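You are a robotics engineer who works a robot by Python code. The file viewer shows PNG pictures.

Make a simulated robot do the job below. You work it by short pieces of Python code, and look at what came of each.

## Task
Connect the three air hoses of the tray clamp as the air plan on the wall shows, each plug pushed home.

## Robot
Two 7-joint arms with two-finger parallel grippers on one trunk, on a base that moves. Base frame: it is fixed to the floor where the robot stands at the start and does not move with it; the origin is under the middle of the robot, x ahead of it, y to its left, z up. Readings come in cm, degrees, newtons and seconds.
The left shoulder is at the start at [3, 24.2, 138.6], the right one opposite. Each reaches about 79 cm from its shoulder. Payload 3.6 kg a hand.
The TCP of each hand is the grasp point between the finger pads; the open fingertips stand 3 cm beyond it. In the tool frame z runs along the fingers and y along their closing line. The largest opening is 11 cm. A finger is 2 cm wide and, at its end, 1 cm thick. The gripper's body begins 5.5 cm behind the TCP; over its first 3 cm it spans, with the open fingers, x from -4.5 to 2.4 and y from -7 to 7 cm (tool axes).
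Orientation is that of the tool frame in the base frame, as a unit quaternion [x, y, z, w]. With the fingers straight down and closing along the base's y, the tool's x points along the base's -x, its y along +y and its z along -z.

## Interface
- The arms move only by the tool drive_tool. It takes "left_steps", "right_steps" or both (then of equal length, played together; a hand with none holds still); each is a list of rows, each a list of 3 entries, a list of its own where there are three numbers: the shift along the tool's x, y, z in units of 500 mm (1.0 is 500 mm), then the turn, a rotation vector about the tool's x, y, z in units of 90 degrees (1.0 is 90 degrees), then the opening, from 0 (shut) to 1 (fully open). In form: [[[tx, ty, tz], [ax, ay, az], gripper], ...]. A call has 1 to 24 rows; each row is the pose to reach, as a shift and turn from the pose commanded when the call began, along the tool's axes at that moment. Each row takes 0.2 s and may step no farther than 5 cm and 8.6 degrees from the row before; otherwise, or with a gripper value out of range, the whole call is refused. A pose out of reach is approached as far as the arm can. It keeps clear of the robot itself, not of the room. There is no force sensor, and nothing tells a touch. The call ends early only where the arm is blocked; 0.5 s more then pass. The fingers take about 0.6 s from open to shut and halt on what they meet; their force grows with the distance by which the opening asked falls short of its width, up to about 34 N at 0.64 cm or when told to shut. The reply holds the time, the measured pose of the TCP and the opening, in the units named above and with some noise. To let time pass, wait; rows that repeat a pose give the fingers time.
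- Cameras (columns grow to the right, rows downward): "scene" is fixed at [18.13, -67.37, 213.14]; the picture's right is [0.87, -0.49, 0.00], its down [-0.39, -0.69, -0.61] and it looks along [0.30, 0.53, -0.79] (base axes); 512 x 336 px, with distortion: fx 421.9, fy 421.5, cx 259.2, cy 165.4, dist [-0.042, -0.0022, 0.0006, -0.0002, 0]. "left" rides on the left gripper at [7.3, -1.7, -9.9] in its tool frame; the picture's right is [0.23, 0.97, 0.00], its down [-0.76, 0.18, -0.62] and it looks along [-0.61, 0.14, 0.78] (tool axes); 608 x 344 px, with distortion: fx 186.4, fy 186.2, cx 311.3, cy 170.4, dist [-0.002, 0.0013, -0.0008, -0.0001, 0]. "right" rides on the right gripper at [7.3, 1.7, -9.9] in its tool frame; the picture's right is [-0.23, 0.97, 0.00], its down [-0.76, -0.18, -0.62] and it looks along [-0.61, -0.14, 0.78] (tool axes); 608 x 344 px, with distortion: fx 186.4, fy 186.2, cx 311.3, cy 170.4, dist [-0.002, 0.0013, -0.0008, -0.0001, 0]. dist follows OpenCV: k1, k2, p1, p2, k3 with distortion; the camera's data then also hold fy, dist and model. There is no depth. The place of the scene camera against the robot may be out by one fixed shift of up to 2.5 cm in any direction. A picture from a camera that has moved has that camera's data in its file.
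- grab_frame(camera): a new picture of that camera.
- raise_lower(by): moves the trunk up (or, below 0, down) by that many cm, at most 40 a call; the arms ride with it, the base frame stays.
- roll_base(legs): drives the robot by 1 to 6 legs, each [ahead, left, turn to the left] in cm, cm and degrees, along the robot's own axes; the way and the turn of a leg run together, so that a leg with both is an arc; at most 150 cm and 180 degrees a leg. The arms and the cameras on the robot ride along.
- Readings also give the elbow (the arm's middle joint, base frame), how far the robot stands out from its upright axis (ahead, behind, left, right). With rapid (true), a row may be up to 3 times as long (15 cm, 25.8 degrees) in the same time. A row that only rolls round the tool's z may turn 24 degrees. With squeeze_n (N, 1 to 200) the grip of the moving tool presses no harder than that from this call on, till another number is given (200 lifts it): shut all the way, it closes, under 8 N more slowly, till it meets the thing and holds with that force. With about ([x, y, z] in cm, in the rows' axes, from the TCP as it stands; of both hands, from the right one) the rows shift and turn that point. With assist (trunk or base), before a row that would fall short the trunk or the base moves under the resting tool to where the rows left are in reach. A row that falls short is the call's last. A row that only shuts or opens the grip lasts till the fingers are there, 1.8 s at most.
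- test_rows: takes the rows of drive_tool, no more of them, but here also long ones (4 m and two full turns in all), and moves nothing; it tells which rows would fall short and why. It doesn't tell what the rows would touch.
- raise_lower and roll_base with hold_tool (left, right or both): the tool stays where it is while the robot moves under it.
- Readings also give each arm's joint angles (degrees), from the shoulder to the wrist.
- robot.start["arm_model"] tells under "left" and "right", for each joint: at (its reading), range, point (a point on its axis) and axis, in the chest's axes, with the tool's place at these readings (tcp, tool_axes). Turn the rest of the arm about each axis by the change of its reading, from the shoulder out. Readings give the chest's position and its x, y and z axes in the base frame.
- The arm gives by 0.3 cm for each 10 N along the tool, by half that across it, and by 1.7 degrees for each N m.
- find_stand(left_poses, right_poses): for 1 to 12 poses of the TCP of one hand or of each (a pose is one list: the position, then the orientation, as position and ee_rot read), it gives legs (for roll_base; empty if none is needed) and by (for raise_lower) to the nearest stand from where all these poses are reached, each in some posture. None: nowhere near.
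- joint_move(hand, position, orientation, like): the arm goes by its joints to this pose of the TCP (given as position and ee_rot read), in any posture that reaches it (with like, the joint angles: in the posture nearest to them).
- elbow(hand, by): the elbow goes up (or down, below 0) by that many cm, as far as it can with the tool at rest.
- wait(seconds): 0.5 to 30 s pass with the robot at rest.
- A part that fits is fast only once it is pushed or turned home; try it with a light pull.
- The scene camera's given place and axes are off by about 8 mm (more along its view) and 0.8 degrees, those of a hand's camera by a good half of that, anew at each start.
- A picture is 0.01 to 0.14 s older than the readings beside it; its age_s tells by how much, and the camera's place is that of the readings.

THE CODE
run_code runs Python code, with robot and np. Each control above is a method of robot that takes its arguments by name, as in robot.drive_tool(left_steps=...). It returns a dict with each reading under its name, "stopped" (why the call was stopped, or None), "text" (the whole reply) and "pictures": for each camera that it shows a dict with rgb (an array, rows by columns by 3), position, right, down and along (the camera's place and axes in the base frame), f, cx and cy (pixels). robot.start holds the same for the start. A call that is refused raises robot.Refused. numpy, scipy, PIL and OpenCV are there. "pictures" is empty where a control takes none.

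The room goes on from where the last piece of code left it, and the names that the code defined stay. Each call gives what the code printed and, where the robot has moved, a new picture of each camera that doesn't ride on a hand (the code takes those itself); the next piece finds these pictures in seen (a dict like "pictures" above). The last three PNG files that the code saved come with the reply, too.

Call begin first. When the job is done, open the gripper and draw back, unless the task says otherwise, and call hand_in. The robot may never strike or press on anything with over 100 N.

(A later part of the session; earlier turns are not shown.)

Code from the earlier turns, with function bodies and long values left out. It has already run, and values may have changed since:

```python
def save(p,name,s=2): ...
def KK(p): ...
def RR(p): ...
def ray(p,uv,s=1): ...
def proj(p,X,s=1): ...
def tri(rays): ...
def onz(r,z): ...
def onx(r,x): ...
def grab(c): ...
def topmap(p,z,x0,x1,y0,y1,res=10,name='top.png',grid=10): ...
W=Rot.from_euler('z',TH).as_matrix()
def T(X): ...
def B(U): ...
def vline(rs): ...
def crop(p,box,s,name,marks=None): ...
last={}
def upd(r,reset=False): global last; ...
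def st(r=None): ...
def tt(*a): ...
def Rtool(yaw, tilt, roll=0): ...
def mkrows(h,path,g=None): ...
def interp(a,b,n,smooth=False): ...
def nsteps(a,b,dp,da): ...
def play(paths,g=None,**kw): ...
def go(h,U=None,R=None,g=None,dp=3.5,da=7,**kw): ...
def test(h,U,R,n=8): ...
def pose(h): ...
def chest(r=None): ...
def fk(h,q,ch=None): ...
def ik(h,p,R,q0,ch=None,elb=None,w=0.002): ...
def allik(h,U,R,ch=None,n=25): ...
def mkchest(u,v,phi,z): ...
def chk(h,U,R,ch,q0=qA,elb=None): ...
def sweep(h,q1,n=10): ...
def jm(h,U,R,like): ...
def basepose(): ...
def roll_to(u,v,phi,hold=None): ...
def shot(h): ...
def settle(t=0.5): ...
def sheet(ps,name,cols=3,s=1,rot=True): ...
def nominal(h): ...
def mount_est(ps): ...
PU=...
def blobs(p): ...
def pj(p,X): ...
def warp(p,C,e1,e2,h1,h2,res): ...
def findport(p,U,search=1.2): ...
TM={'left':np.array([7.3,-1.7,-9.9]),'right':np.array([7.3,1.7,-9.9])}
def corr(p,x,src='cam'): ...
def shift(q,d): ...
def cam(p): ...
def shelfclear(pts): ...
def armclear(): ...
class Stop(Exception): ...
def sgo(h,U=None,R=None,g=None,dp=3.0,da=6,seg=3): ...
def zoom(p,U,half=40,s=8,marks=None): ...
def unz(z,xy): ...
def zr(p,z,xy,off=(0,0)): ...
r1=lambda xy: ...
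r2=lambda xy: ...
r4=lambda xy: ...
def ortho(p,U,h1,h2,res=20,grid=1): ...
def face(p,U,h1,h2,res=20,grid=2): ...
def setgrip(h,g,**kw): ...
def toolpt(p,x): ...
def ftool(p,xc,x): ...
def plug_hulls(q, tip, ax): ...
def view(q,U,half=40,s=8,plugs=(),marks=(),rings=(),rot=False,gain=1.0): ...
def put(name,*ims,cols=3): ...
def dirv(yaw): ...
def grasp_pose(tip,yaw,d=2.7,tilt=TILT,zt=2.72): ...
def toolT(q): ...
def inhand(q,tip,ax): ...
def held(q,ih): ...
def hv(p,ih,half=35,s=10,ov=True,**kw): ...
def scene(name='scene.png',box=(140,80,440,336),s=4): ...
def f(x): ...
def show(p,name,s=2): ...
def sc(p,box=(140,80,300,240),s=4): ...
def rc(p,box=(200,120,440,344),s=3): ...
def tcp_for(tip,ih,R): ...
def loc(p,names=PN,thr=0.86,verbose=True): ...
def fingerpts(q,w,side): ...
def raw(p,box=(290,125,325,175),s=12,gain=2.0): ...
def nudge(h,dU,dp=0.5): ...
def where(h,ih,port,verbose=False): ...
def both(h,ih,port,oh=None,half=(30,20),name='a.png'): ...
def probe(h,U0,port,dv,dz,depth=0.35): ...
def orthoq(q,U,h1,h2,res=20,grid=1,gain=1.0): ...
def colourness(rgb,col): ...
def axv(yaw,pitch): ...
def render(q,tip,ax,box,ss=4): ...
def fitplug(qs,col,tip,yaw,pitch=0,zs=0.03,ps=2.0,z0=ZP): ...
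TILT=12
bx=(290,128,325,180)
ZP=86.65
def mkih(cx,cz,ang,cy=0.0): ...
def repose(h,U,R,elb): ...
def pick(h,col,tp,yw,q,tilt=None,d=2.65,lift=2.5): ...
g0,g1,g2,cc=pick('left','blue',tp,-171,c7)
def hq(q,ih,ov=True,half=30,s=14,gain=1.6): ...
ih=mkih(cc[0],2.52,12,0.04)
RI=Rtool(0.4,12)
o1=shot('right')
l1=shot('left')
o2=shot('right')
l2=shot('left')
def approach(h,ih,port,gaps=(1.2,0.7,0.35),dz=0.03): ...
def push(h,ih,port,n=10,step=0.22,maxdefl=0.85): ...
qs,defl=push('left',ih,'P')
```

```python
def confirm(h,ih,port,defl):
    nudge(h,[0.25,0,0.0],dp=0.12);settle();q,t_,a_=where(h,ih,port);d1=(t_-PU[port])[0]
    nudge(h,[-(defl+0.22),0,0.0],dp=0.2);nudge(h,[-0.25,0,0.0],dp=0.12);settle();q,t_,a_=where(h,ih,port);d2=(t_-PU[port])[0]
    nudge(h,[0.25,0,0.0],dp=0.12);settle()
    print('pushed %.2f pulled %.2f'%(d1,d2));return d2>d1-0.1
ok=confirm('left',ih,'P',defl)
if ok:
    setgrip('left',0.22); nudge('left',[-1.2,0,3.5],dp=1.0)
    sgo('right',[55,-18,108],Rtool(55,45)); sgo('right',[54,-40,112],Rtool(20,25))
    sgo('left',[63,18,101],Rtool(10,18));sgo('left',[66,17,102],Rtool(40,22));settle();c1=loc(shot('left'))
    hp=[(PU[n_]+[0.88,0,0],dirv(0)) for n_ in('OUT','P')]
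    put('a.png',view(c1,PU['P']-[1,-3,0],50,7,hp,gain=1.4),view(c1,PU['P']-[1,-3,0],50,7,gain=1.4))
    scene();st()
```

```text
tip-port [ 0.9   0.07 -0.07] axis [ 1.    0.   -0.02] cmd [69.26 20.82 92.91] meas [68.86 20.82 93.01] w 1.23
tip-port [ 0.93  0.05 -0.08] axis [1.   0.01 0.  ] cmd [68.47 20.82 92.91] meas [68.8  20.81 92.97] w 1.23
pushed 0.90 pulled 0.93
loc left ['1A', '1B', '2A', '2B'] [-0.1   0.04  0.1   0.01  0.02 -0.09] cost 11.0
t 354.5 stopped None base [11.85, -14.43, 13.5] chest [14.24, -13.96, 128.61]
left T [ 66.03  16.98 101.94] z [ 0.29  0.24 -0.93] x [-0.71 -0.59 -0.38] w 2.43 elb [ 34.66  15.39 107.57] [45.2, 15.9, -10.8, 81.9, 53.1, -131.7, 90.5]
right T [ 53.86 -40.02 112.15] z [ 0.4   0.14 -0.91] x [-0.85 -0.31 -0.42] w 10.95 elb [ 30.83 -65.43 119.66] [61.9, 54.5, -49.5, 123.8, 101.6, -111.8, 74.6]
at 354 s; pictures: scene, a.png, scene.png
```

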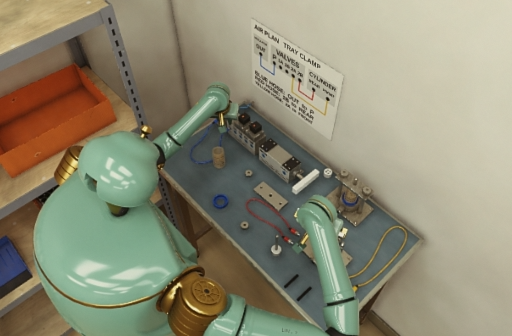

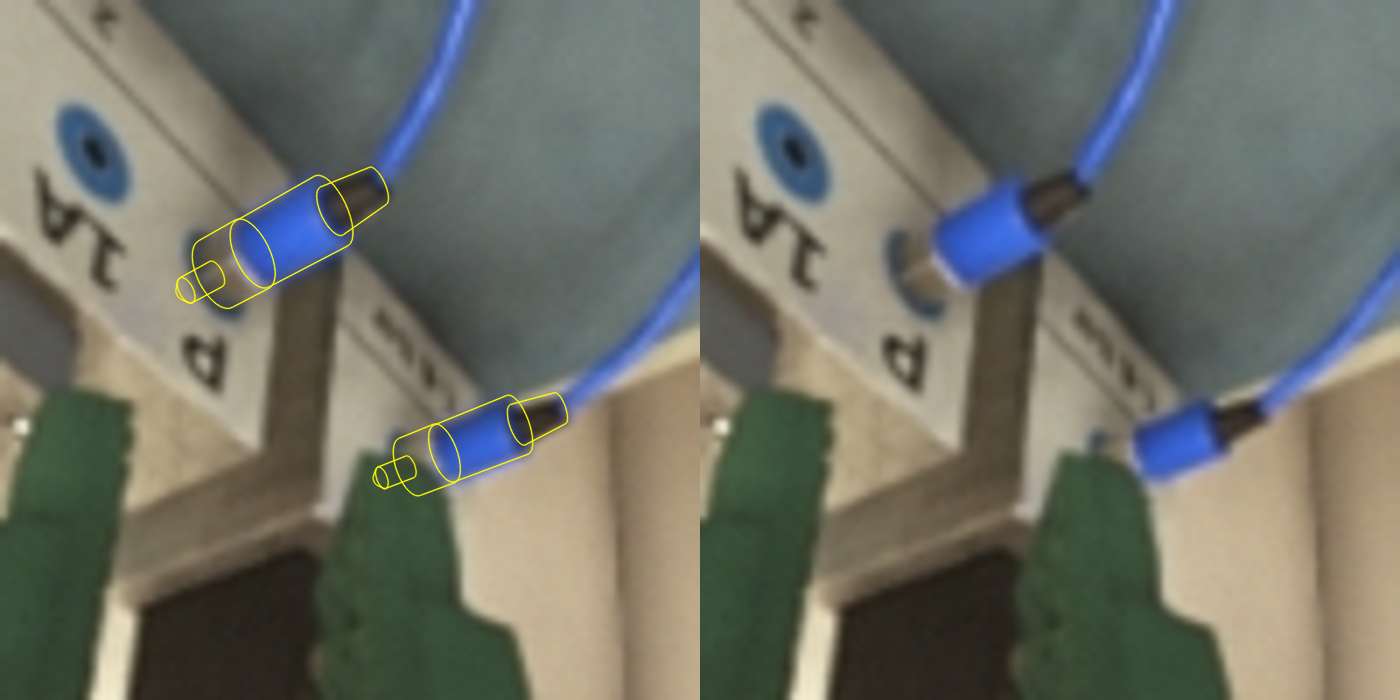

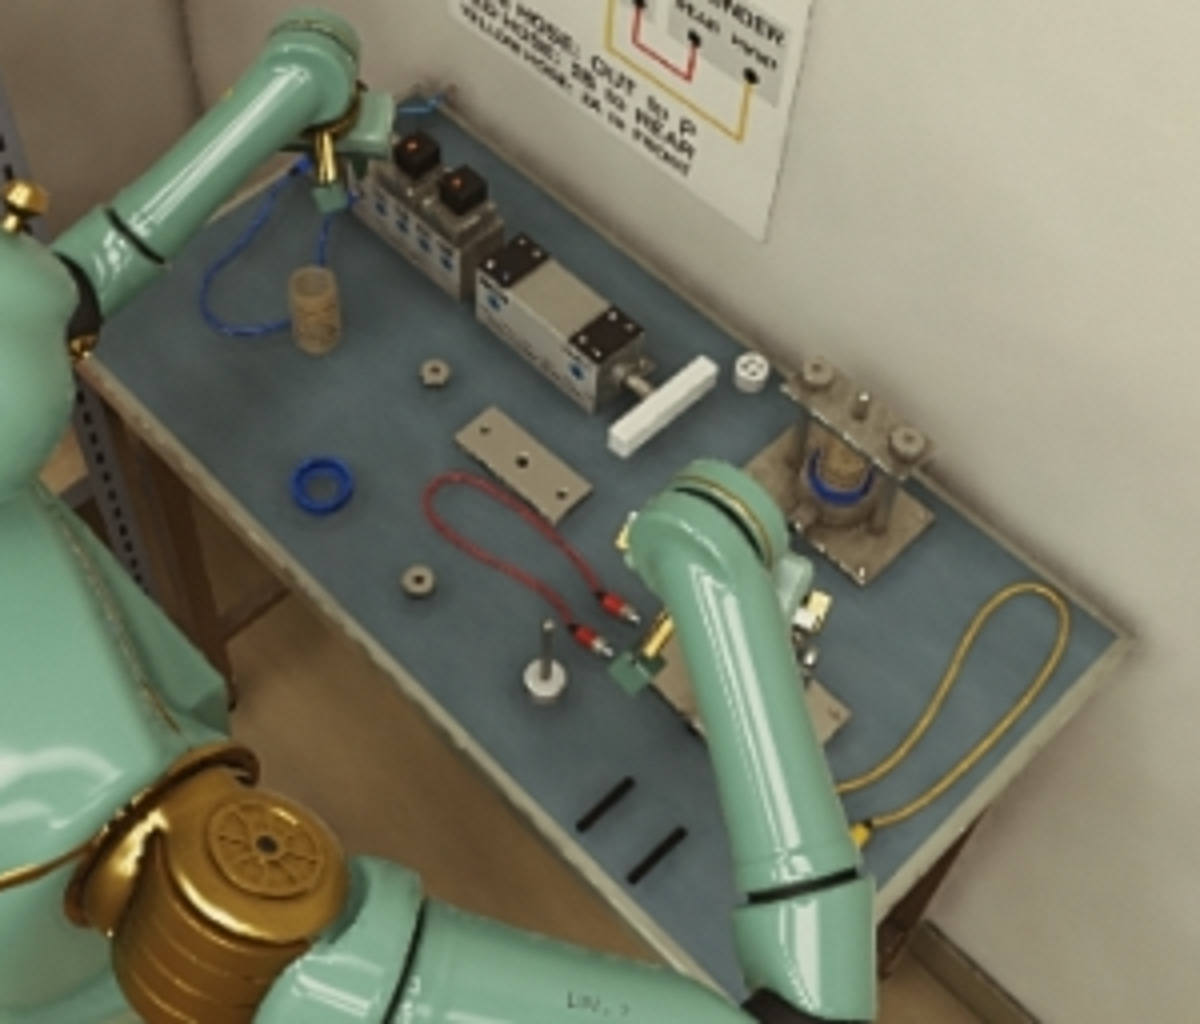

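```python
sgo('right',[56,-24,108],Rtool(0,5));settle();v1=cam(shot('right'))
sgo('right',[60,-46,108],Rtool(0,5));settle();v2=cam(shot('right'))
sgo('right',[60,-54,106],Rtool(10,10));settle();v3=cam(shot('right'));st()
put('a.png',orthoq(v1,[60,-26,ZP],22,17,30,2));put('b.png',orthoq(v3,[65,-46,ZP],18,24,24,2));sheet([v1,v2,v3],'sheet.png',2,1.5)
```

```text
t 360.7 stopped None base [11.85, -14.43, 13.5] chest [14.24, -14.02, 128.91]
left T [ 66.04  16.98 101.93] z [ 0.29  0.24 -0.93] x [-0.71 -0.59 -0.37] w 2.43 elb [ 34.19  15.08 107.96] [45.1, 16.0, -10.9, 81.7, 52.9, -131.2, 90.3]
right T [ 60.05 -54.12 106.23] z [ 0.17  0.03 -0.98] x [-0.97 -0.17 -0.17] w 10.95 elb [ 30.26 -65.27 119.56] [60.5, 55.2, -48.1, 91.8, 106.2, -114.7, 55.3]
at 361 s; pictures: scene, a.png, b.png, sheet.png
```

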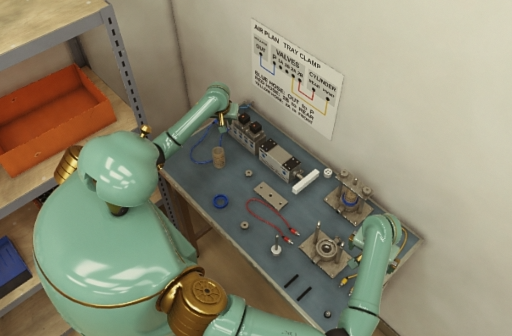

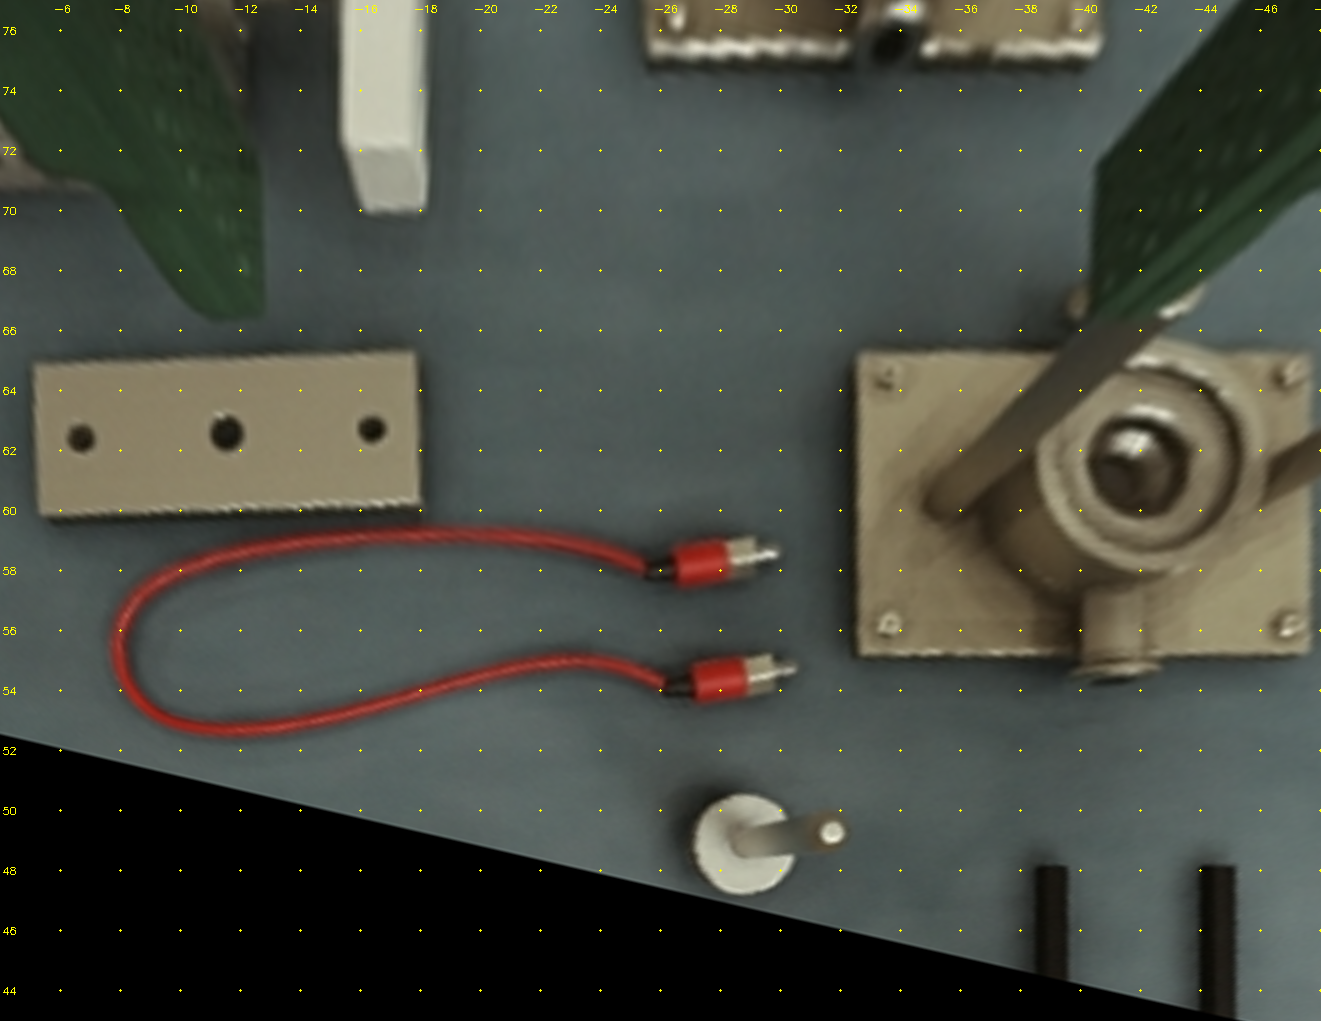

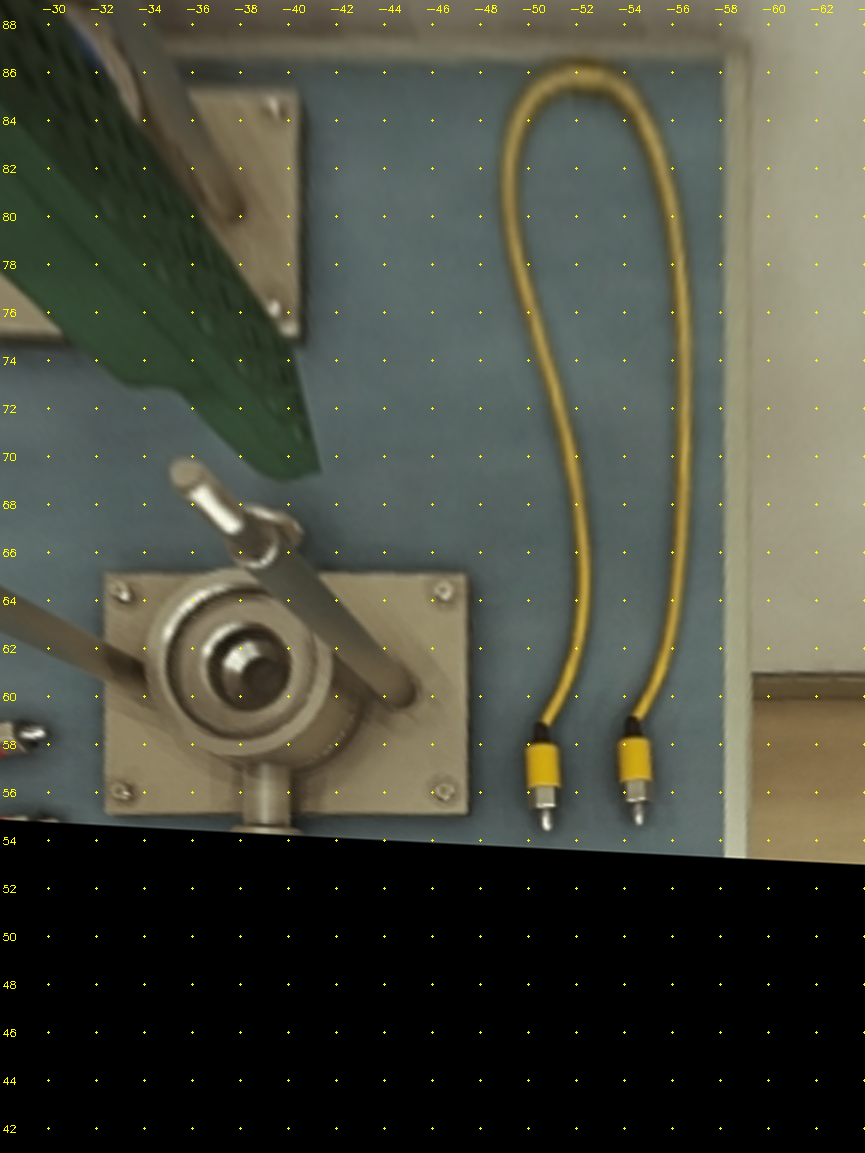

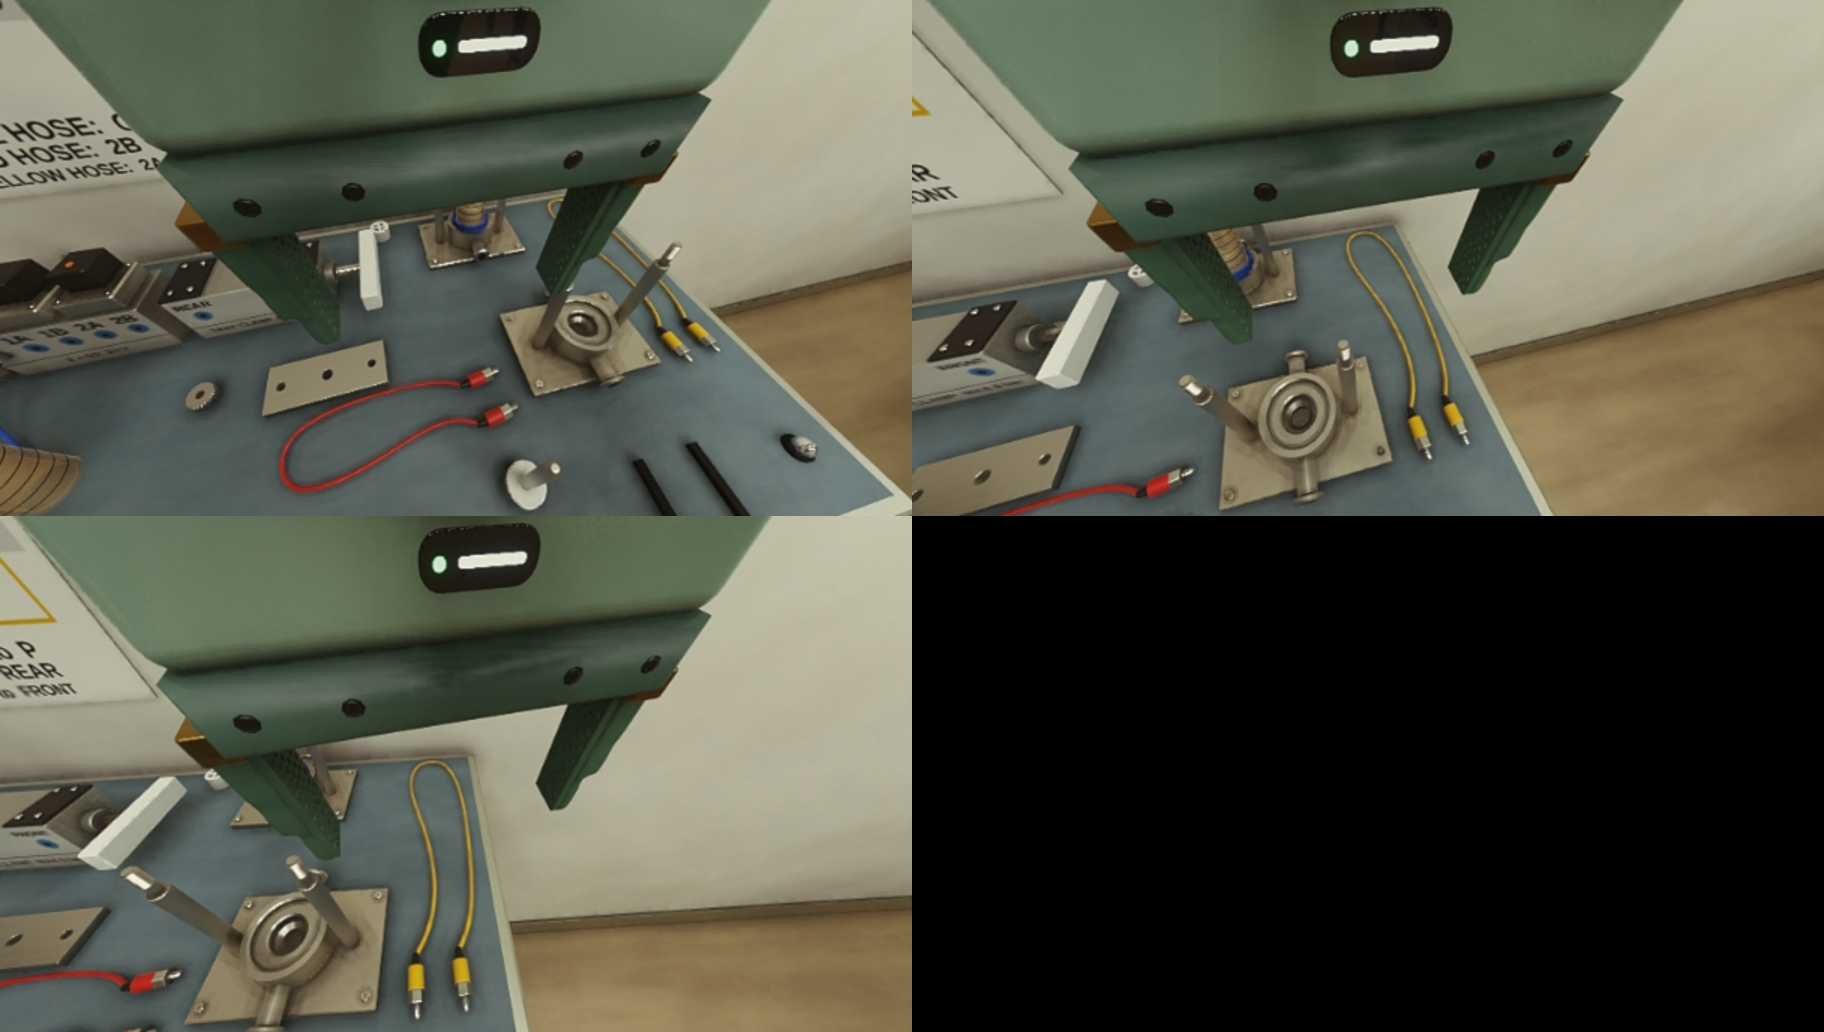

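```python
tpR,ywR,pt=fitplug([v1],'red',[58.55,-29.95,ZP],-83,ps=0.1,z0=ZP)
tpR2,ywR2,pt=fitplug([v1],'red',[54.75,-30.5,ZP],-82,ps=0.1,z0=ZP)
sgo('right',[54,-56,112],Rtool(10,22))
sgo('left',[58,6,106],Rtool(0,20))
roll_to(9,-24,0);st()
U,R=grasp_pose([tpR[0],tpR[1],ZP],ywR,2.65,TILT,2.5)
chk('left',U,R,chest(),np.array(last['left_joint angles']))
sgo('left',[58,-12,104],Rtool(-45,15));sgo('left',[58,-22,100],R);settle();c6=cam(shot('left'));st()
test('left',U,R)
show(c6,'left.png')
```

```text
fit tip [ 58.61 -29.83  86.66] centre [ 58.2  -27.21  86.66] yaw -81.3 pitch 0.0
fit tip [ 54.7  -30.43  86.66] centre [ 54.33 -27.81  86.65] yaw -82.1 pitch 0.0
base (array([  8.96, -24.11]), np.float64(0.15000000000000036)) None
t 366.4 stopped None base [14.29, -21.39, 13.5] chest [16.79, -20.81, 128.74]
left T [ 58.86  -1.32 106.01] z [ 0.34  0.   -0.94] x [-0.94  0.   -0.34] w 2.43 elb [ 32.55   7.45 104.93] [37.5, 14.8, -14.6, 110.0, 93.8, -163.8, 94.7]
right T [ 54.6  -63.2  112.31] z [ 0.37  0.06 -0.93] x [-0.92 -0.16 -0.37] w 10.95 elb [ 22.49 -78.06 123.54] [52.8, 74.3, -39.6, 113.9, 106.1, -100.6, 55.1]
left [ 58.12 -26.7   89.1 ] err 0.0 [  45.   -4.  -45.   64.   67. -107.   -5.] elb [ 35.  -4. 107.]
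t 372.6 stopped None base [14.29, -21.38, 13.5] chest [16.89, -20.9, 128.78]
left T [ 58.07 -21.88  99.97] z [ 0.03 -0.2  -0.98] x [-0.15  0.97 -0.2 ] w 2.43 elb [ 36.8   -0.49 108.11] [49.0, 2.5, -39.6, 83.8, 89.9, -135.8, 16.6]
right T [ 54.57 -63.41 112.17] z [ 0.37  0.06 -0.93] x [-0.92 -0.16 -0.37] w 10.95 elb [ 22.49 -78.06 123.54] [52.7, 74.3, -39.6, 113.9, 106.1, -100.5, 55.1]
every row is in reach
at 373 s; pictures: scene, left.png
```

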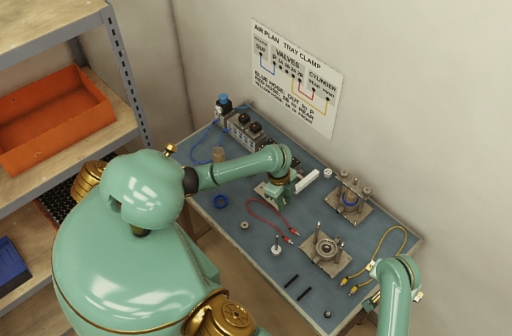

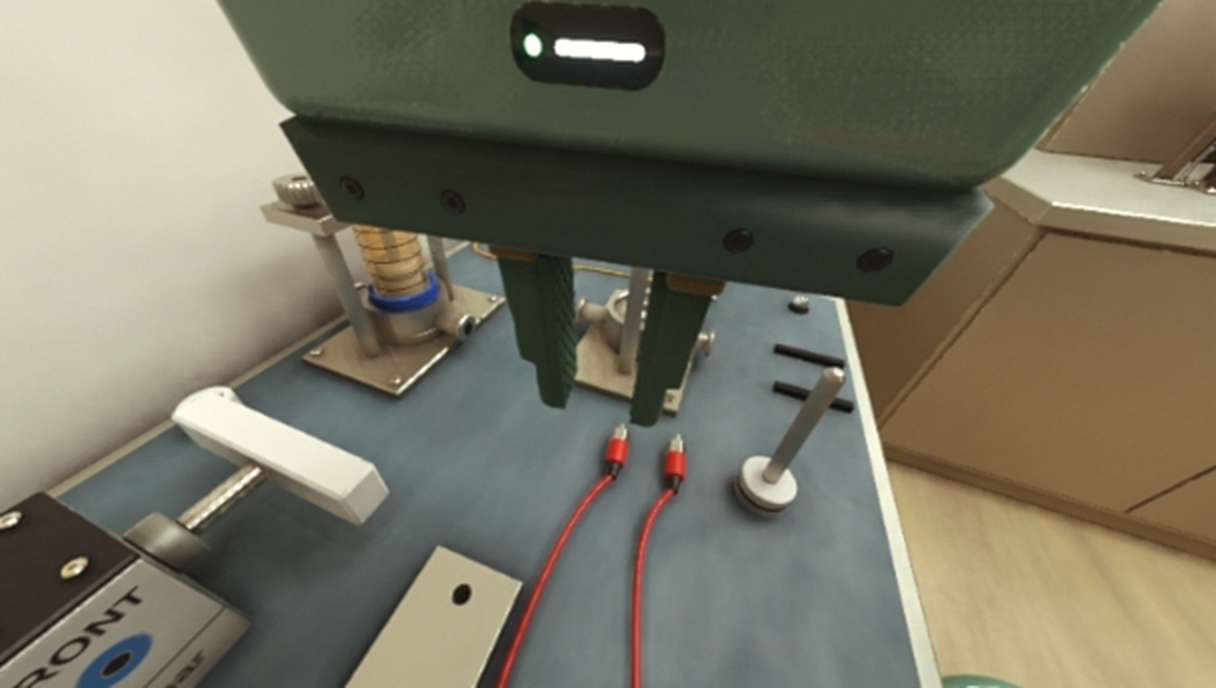

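```python
setgrip('left',0.25)
sgo('left',U+[0,0,3],R,dp=1.5);settle();c7=cam(shot('left'))
tp,yw,pt=fitplug([c7],'red',tpR,ywR,ps=0.1,z0=ZP)
g0,g1,g2,cc=pick('left','red',tp,yw,c7)
ih=mkih(cc[0],2.52,12,0.02)
put('b.png',raw(g0,bx,gain=1.3),raw(g1,bx,gain=1.3),raw(g2,bx,gain=1.3));put('a.png',hq(g2,ih,gain=1.2),hq(g2,ih,False,gain=1.2))
```

```text
fit tip [ 58.44 -29.81  86.65] centre [ 58.04 -27.19  86.65] yaw -81.3 pitch 0.0
fit tip [ 58.44 -29.81  86.65] centre [ 58.04 -27.19  86.65] yaw -81.3 pitch 0.0
cmd z 89.00972592715145 cam z 89.0951772849714 meas 89.1
fit tip [ 58.44 -29.87  86.63] centre [ 58.06 -27.25  86.63] yaw -81.8 pitch -0.0
centre in tool [-0.07 -0.05  2.53] [-0.98 -0.01  0.2 ]
width 1.24 1.24
at 382 s; pictures: scene, b.png, a.png
```

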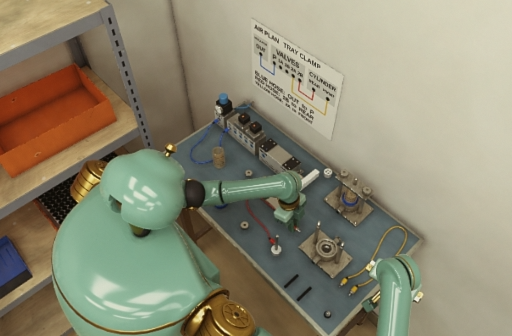

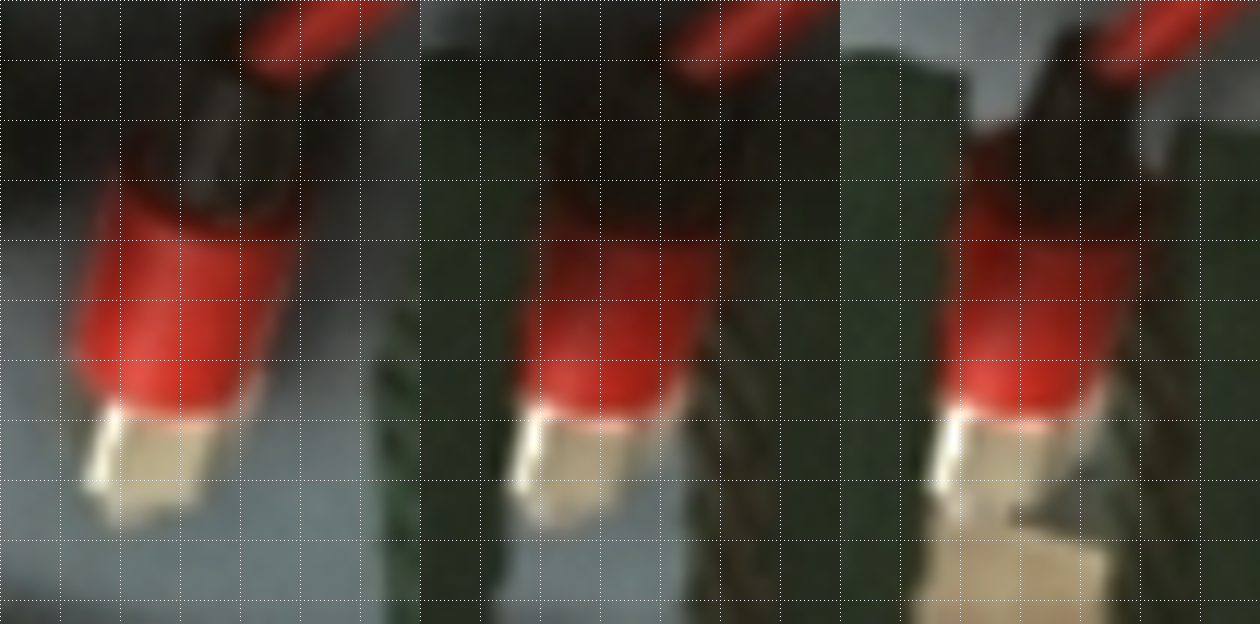

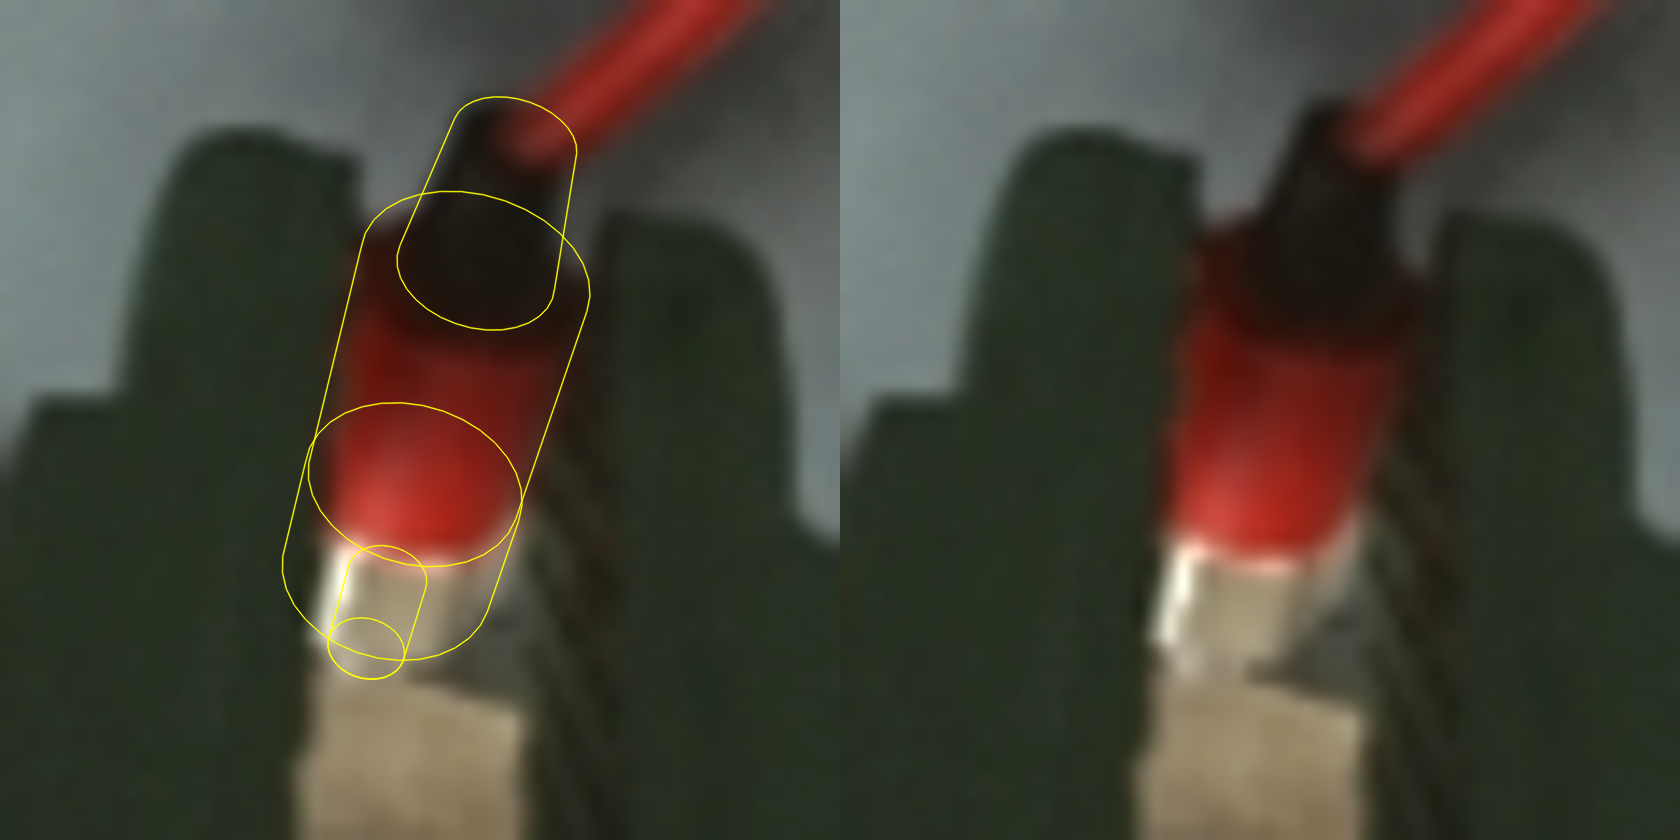

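```python
ih=mkih(cc[0],2.52,12,-0.02)
show(g2,'left.png');scene(box=(220,180,340,300),s=7);put('b.png',orthoq(g2,[52,-24,ZP],12,10,40,1))
```

```text
at 382 s; pictures: left.png, scene.png, b.png
```

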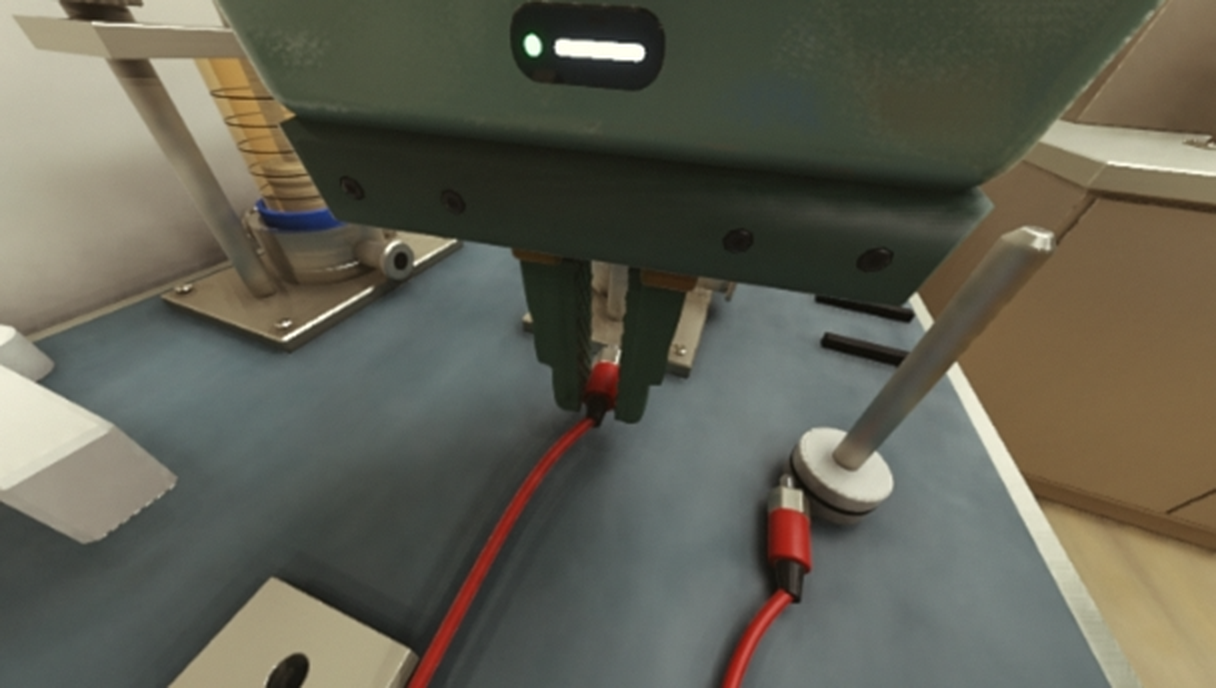

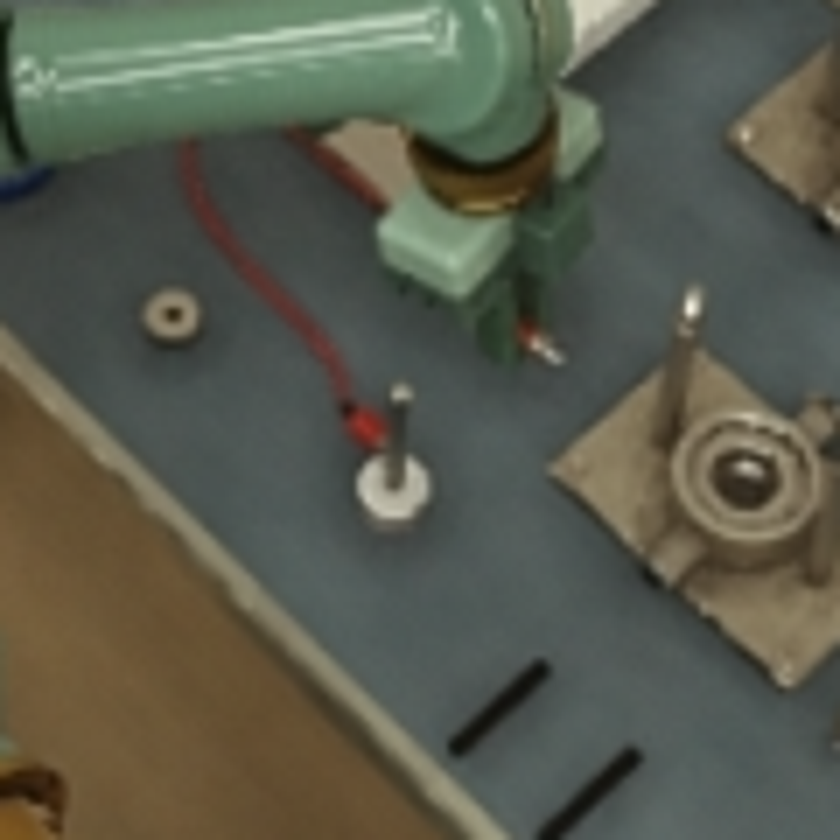

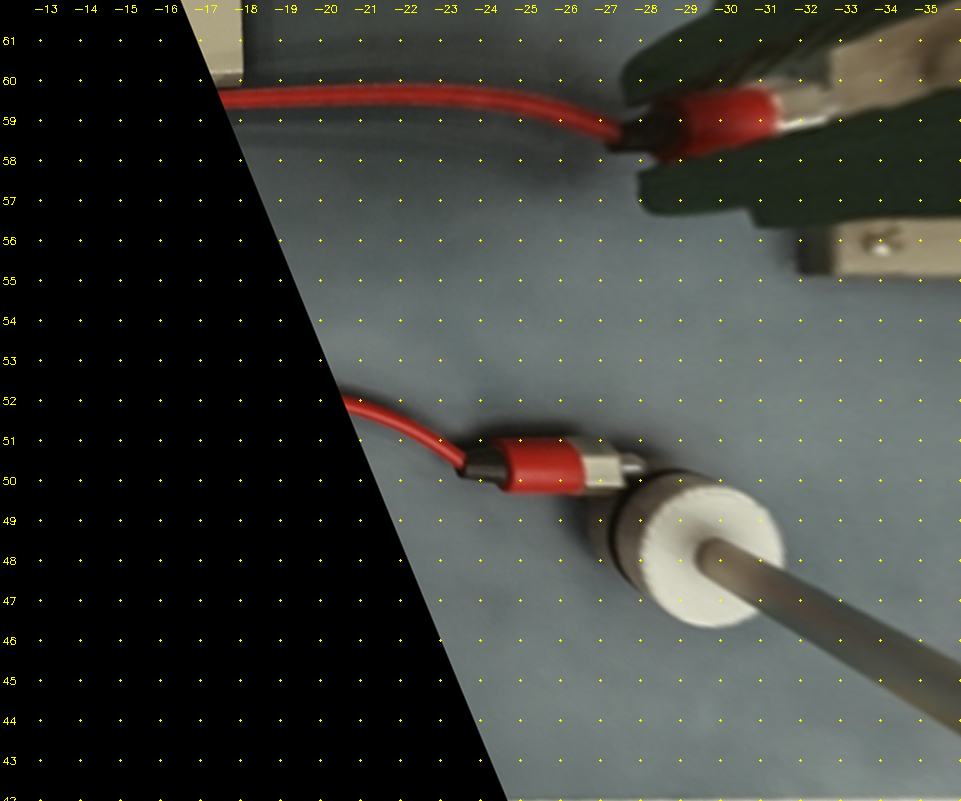

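```python
bxs=(180,120,340,280)
sgo('left',[60,-24,102],Rtool(-80,14),dp=1.2,da=4);settle();s1=grab('scene')
sgo('left',[61,-18,114],Rtool(-65,25),dp=1.2,da=4);settle();s2=grab('scene')
sgo('left',[63,-4,114],Rtool(-20,28),dp=1.2,da=4);settle();s3=grab('scene');l3=shot('left')
put('a.png',sc(s1,bxs),sc(s2,bxs),sc(s3,bxs));st()
```

```text
t 396.6 stopped None base [14.29, -21.38, 13.5] chest [16.69, -20.78, 128.65]
left T [ 62.91  -4.04 114.07] z [ 0.44 -0.16 -0.88] x [-0.83  0.3  -0.47] w 1.24 elb [ 37.06  12.62 111.99] [54.1, 25.4, -26.0, 104.9, 95.7, -138.2, 69.8]
right T [ 54.57 -63.41 112.17] z [ 0.37  0.06 -0.93] x [-0.92 -0.16 -0.37] w 10.95 elb [ 22.66 -78.13 123.5 ] [52.9, 74.3, -39.6, 113.9, 106.2, -100.6, 55.2]
at 397 s; pictures: scene, a.png
```

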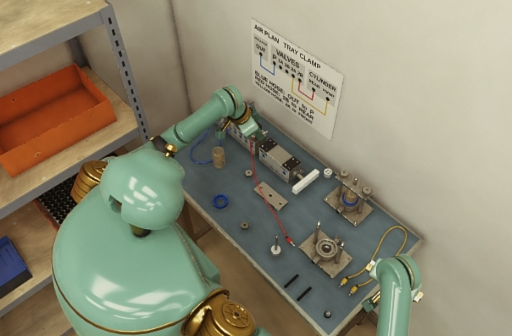

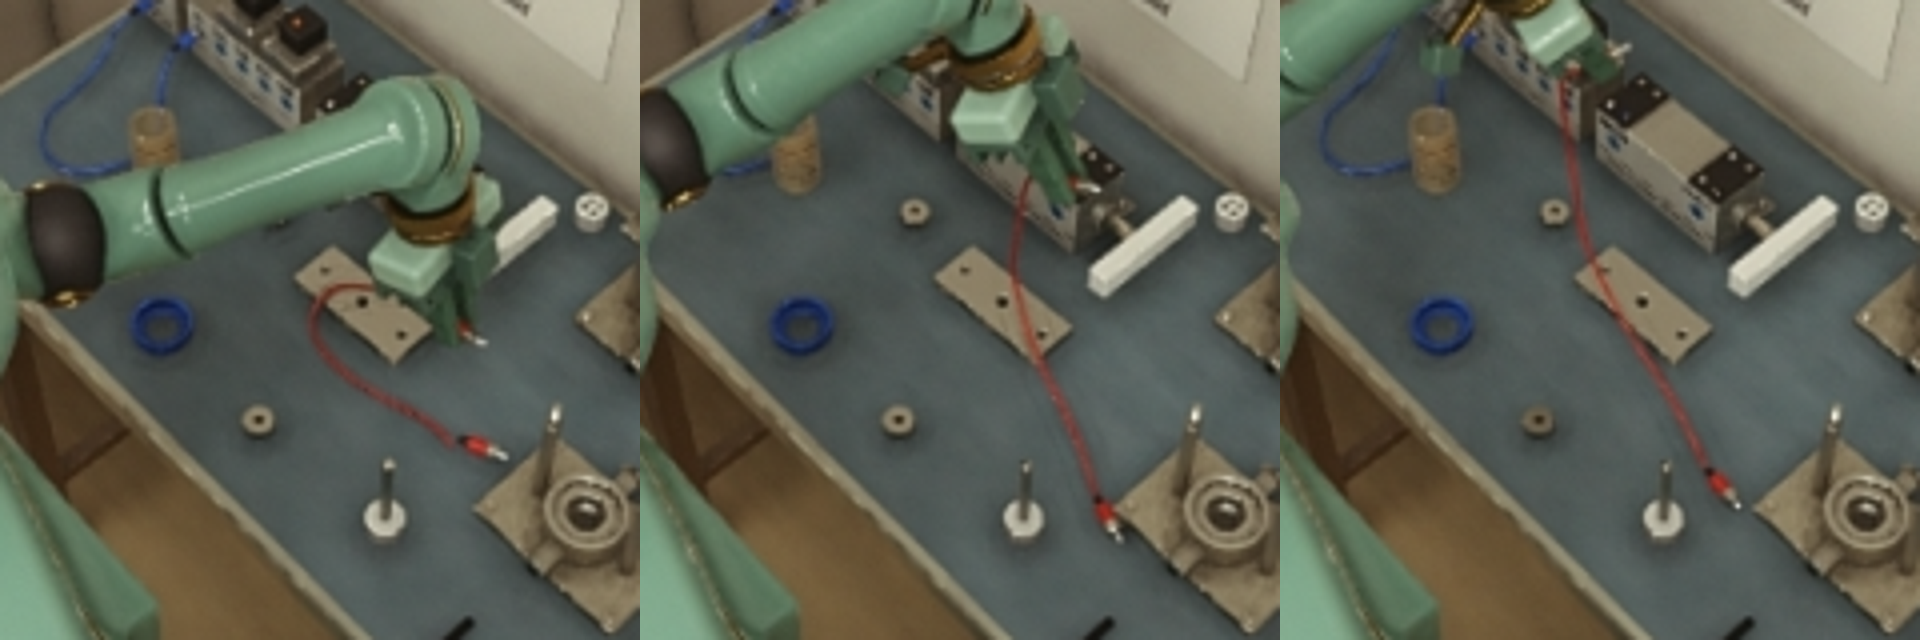

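```python
RI=Rtool(0.6,12)
sgo('left',[64,7,114],Rtool(0,25),dp=1.2,da=4);settle();s1=grab('scene')
sgo('left',[64.5,7.5,102],Rtool(0,15),dp=1.2,da=4);settle();s2=grab('scene')
sgo('left',tcp_for(PU['2B']-[2.5,0,0],ih,RI),RI,dp=1.0,da=3);settle();s3=grab('scene');l3=shot('left')
put('a.png',sc(s1,bxs),sc(s2,bxs),sc(s3,bxs));st();show(l3,'left.png')
ch=chest();q=np.array(last['right_joint angles'])
for U,R in [([58,-30,110],Rtool(50,45)),([62,-10,101],Rtool(70,58)),([62,-8,100],Rtool(68,62))]:
    q=chk('right',U,R,ch,q); print('   cam',U+W.T@R@TM['right'])
```

```text
t 411.5 stopped None base [14.29, -21.38, 13.5] chest [16.62, -20.92, 128.74]
left T [65.37  8.23 92.98] z [ 0.21  0.01 -0.98] x [-0.98 -0.   -0.21] w 1.24 elb [ 33.26  12.64 107.57] [42.5, 26.4, -24.1, 73.7, 68.2, -109.9, 48.6]
right T [ 54.57 -63.4  112.17] z [ 0.37  0.06 -0.93] x [-0.92 -0.16 -0.37] w 10.95 elb [ 22.58 -77.6  123.52] [52.8, 74.3, -39.6, 113.9, 106.1, -100.6, 55.1]
right [58, -30, 110] err 0.0 [ 54.  32. -50. 115.  77. -85.  38.] elb [ 36. -63. 112.]
   cam [ 48.88 -38.22 111.84]
right [62, -10, 101] err 0.0 [ 51.   1. -56.  72.  74. -53. -12.] elb [ 37. -47. 109.]
   cam [ 56.21 -20.94 100.06]
right [62, -8, 100] err 0.0 [ 51.  -0. -59.  68.  72. -42. -14.] elb [ 37. -46. 108.]
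   cam [ 55.87 -18.65  98.2 ]
at 412 s; pictures: scene, a.png, left.png
```

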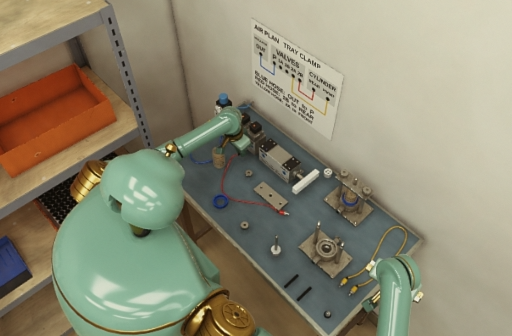

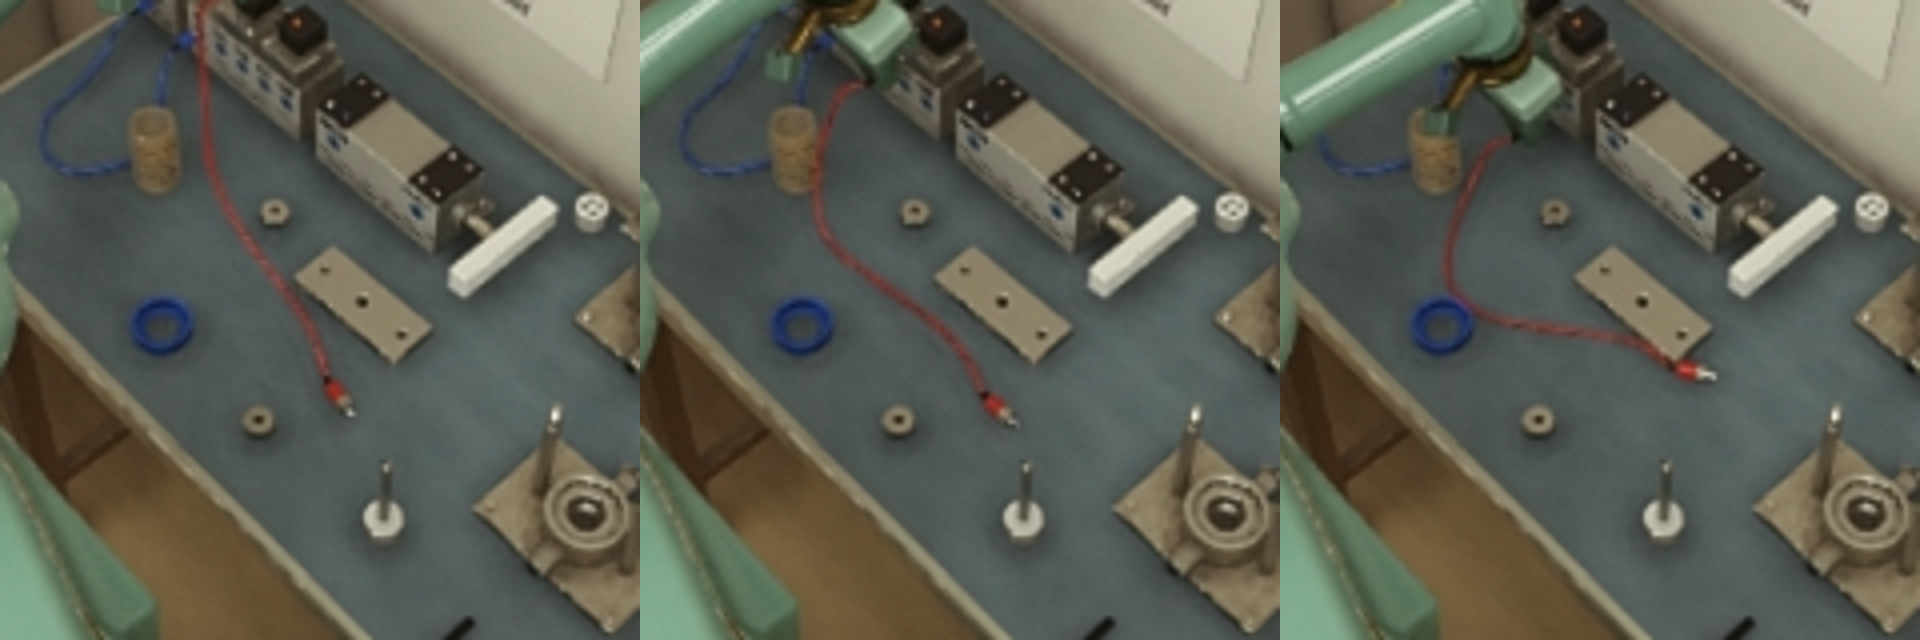

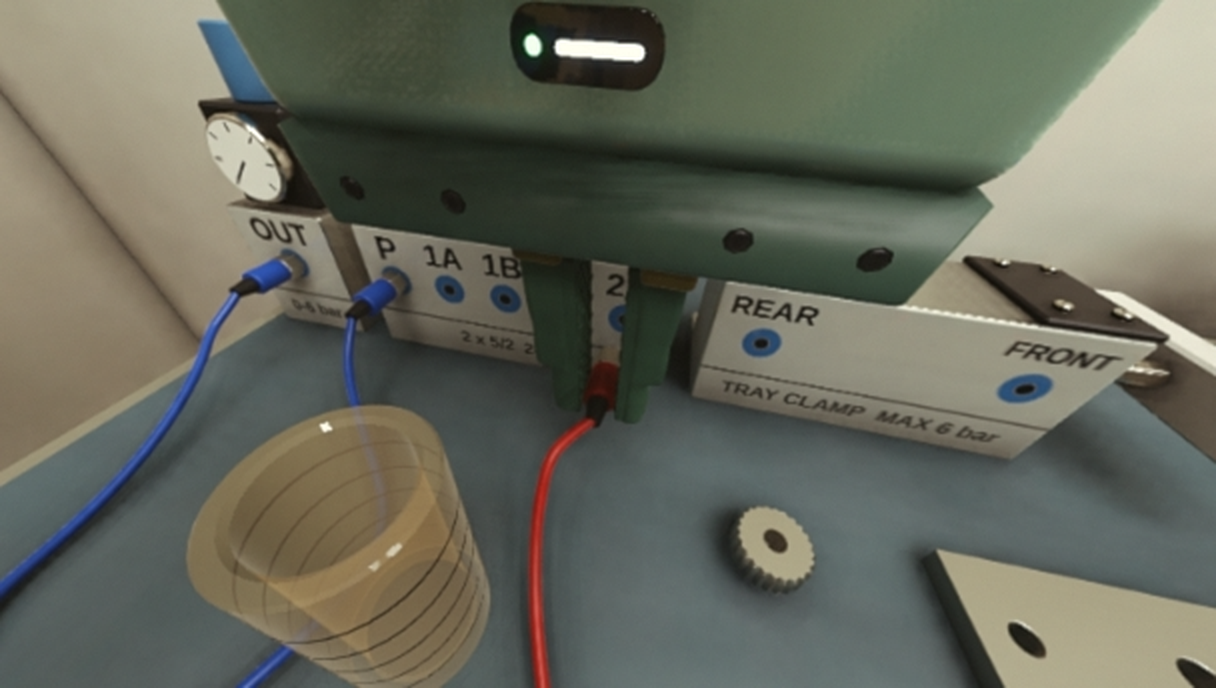

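```python
sgo('right',[57,-45,113],Rtool(30,35));sgo('right',[58,-24,111],Rtool(55,50));sgo('right',[63,-10,101],Rtool(70,60));settle()
approach('left',ih,'2B',dz=0.0)
q,qo,t_,a_=both('left',ih,'2B')
```

```text
tip-port [-2.37  0.09  0.05] axis [1.   0.01 0.  ] cmd [65.3   8.05 92.89] meas [65.37  8.25 92.98] w 1.24
tip-port [-1.3  -0.   -0.05] axis [1.   0.01 0.  ] cmd [66.47  7.97 92.85] meas [66.51  8.05 92.86] w 1.24
tip-port [-0.6  -0.06  0.04] axis [1.   0.01 0.  ] cmd [67.07  7.97 92.9 ] meas [67.26  7.97 92.98] w 1.24
tip-port [-0.35  0.03 -0.03] axis [1.   0.01 0.  ] cmd [67.33  8.03 92.86] meas [67.43  8.12 92.96] w 1.24
tip-port [-0.35  0.03 -0.03] axis [1.   0.01 0.  ] cmd [67.33  8.03 92.86] meas [67.43  8.12 92.96] w 1.24
at 421 s; pictures: scene, a.png
```

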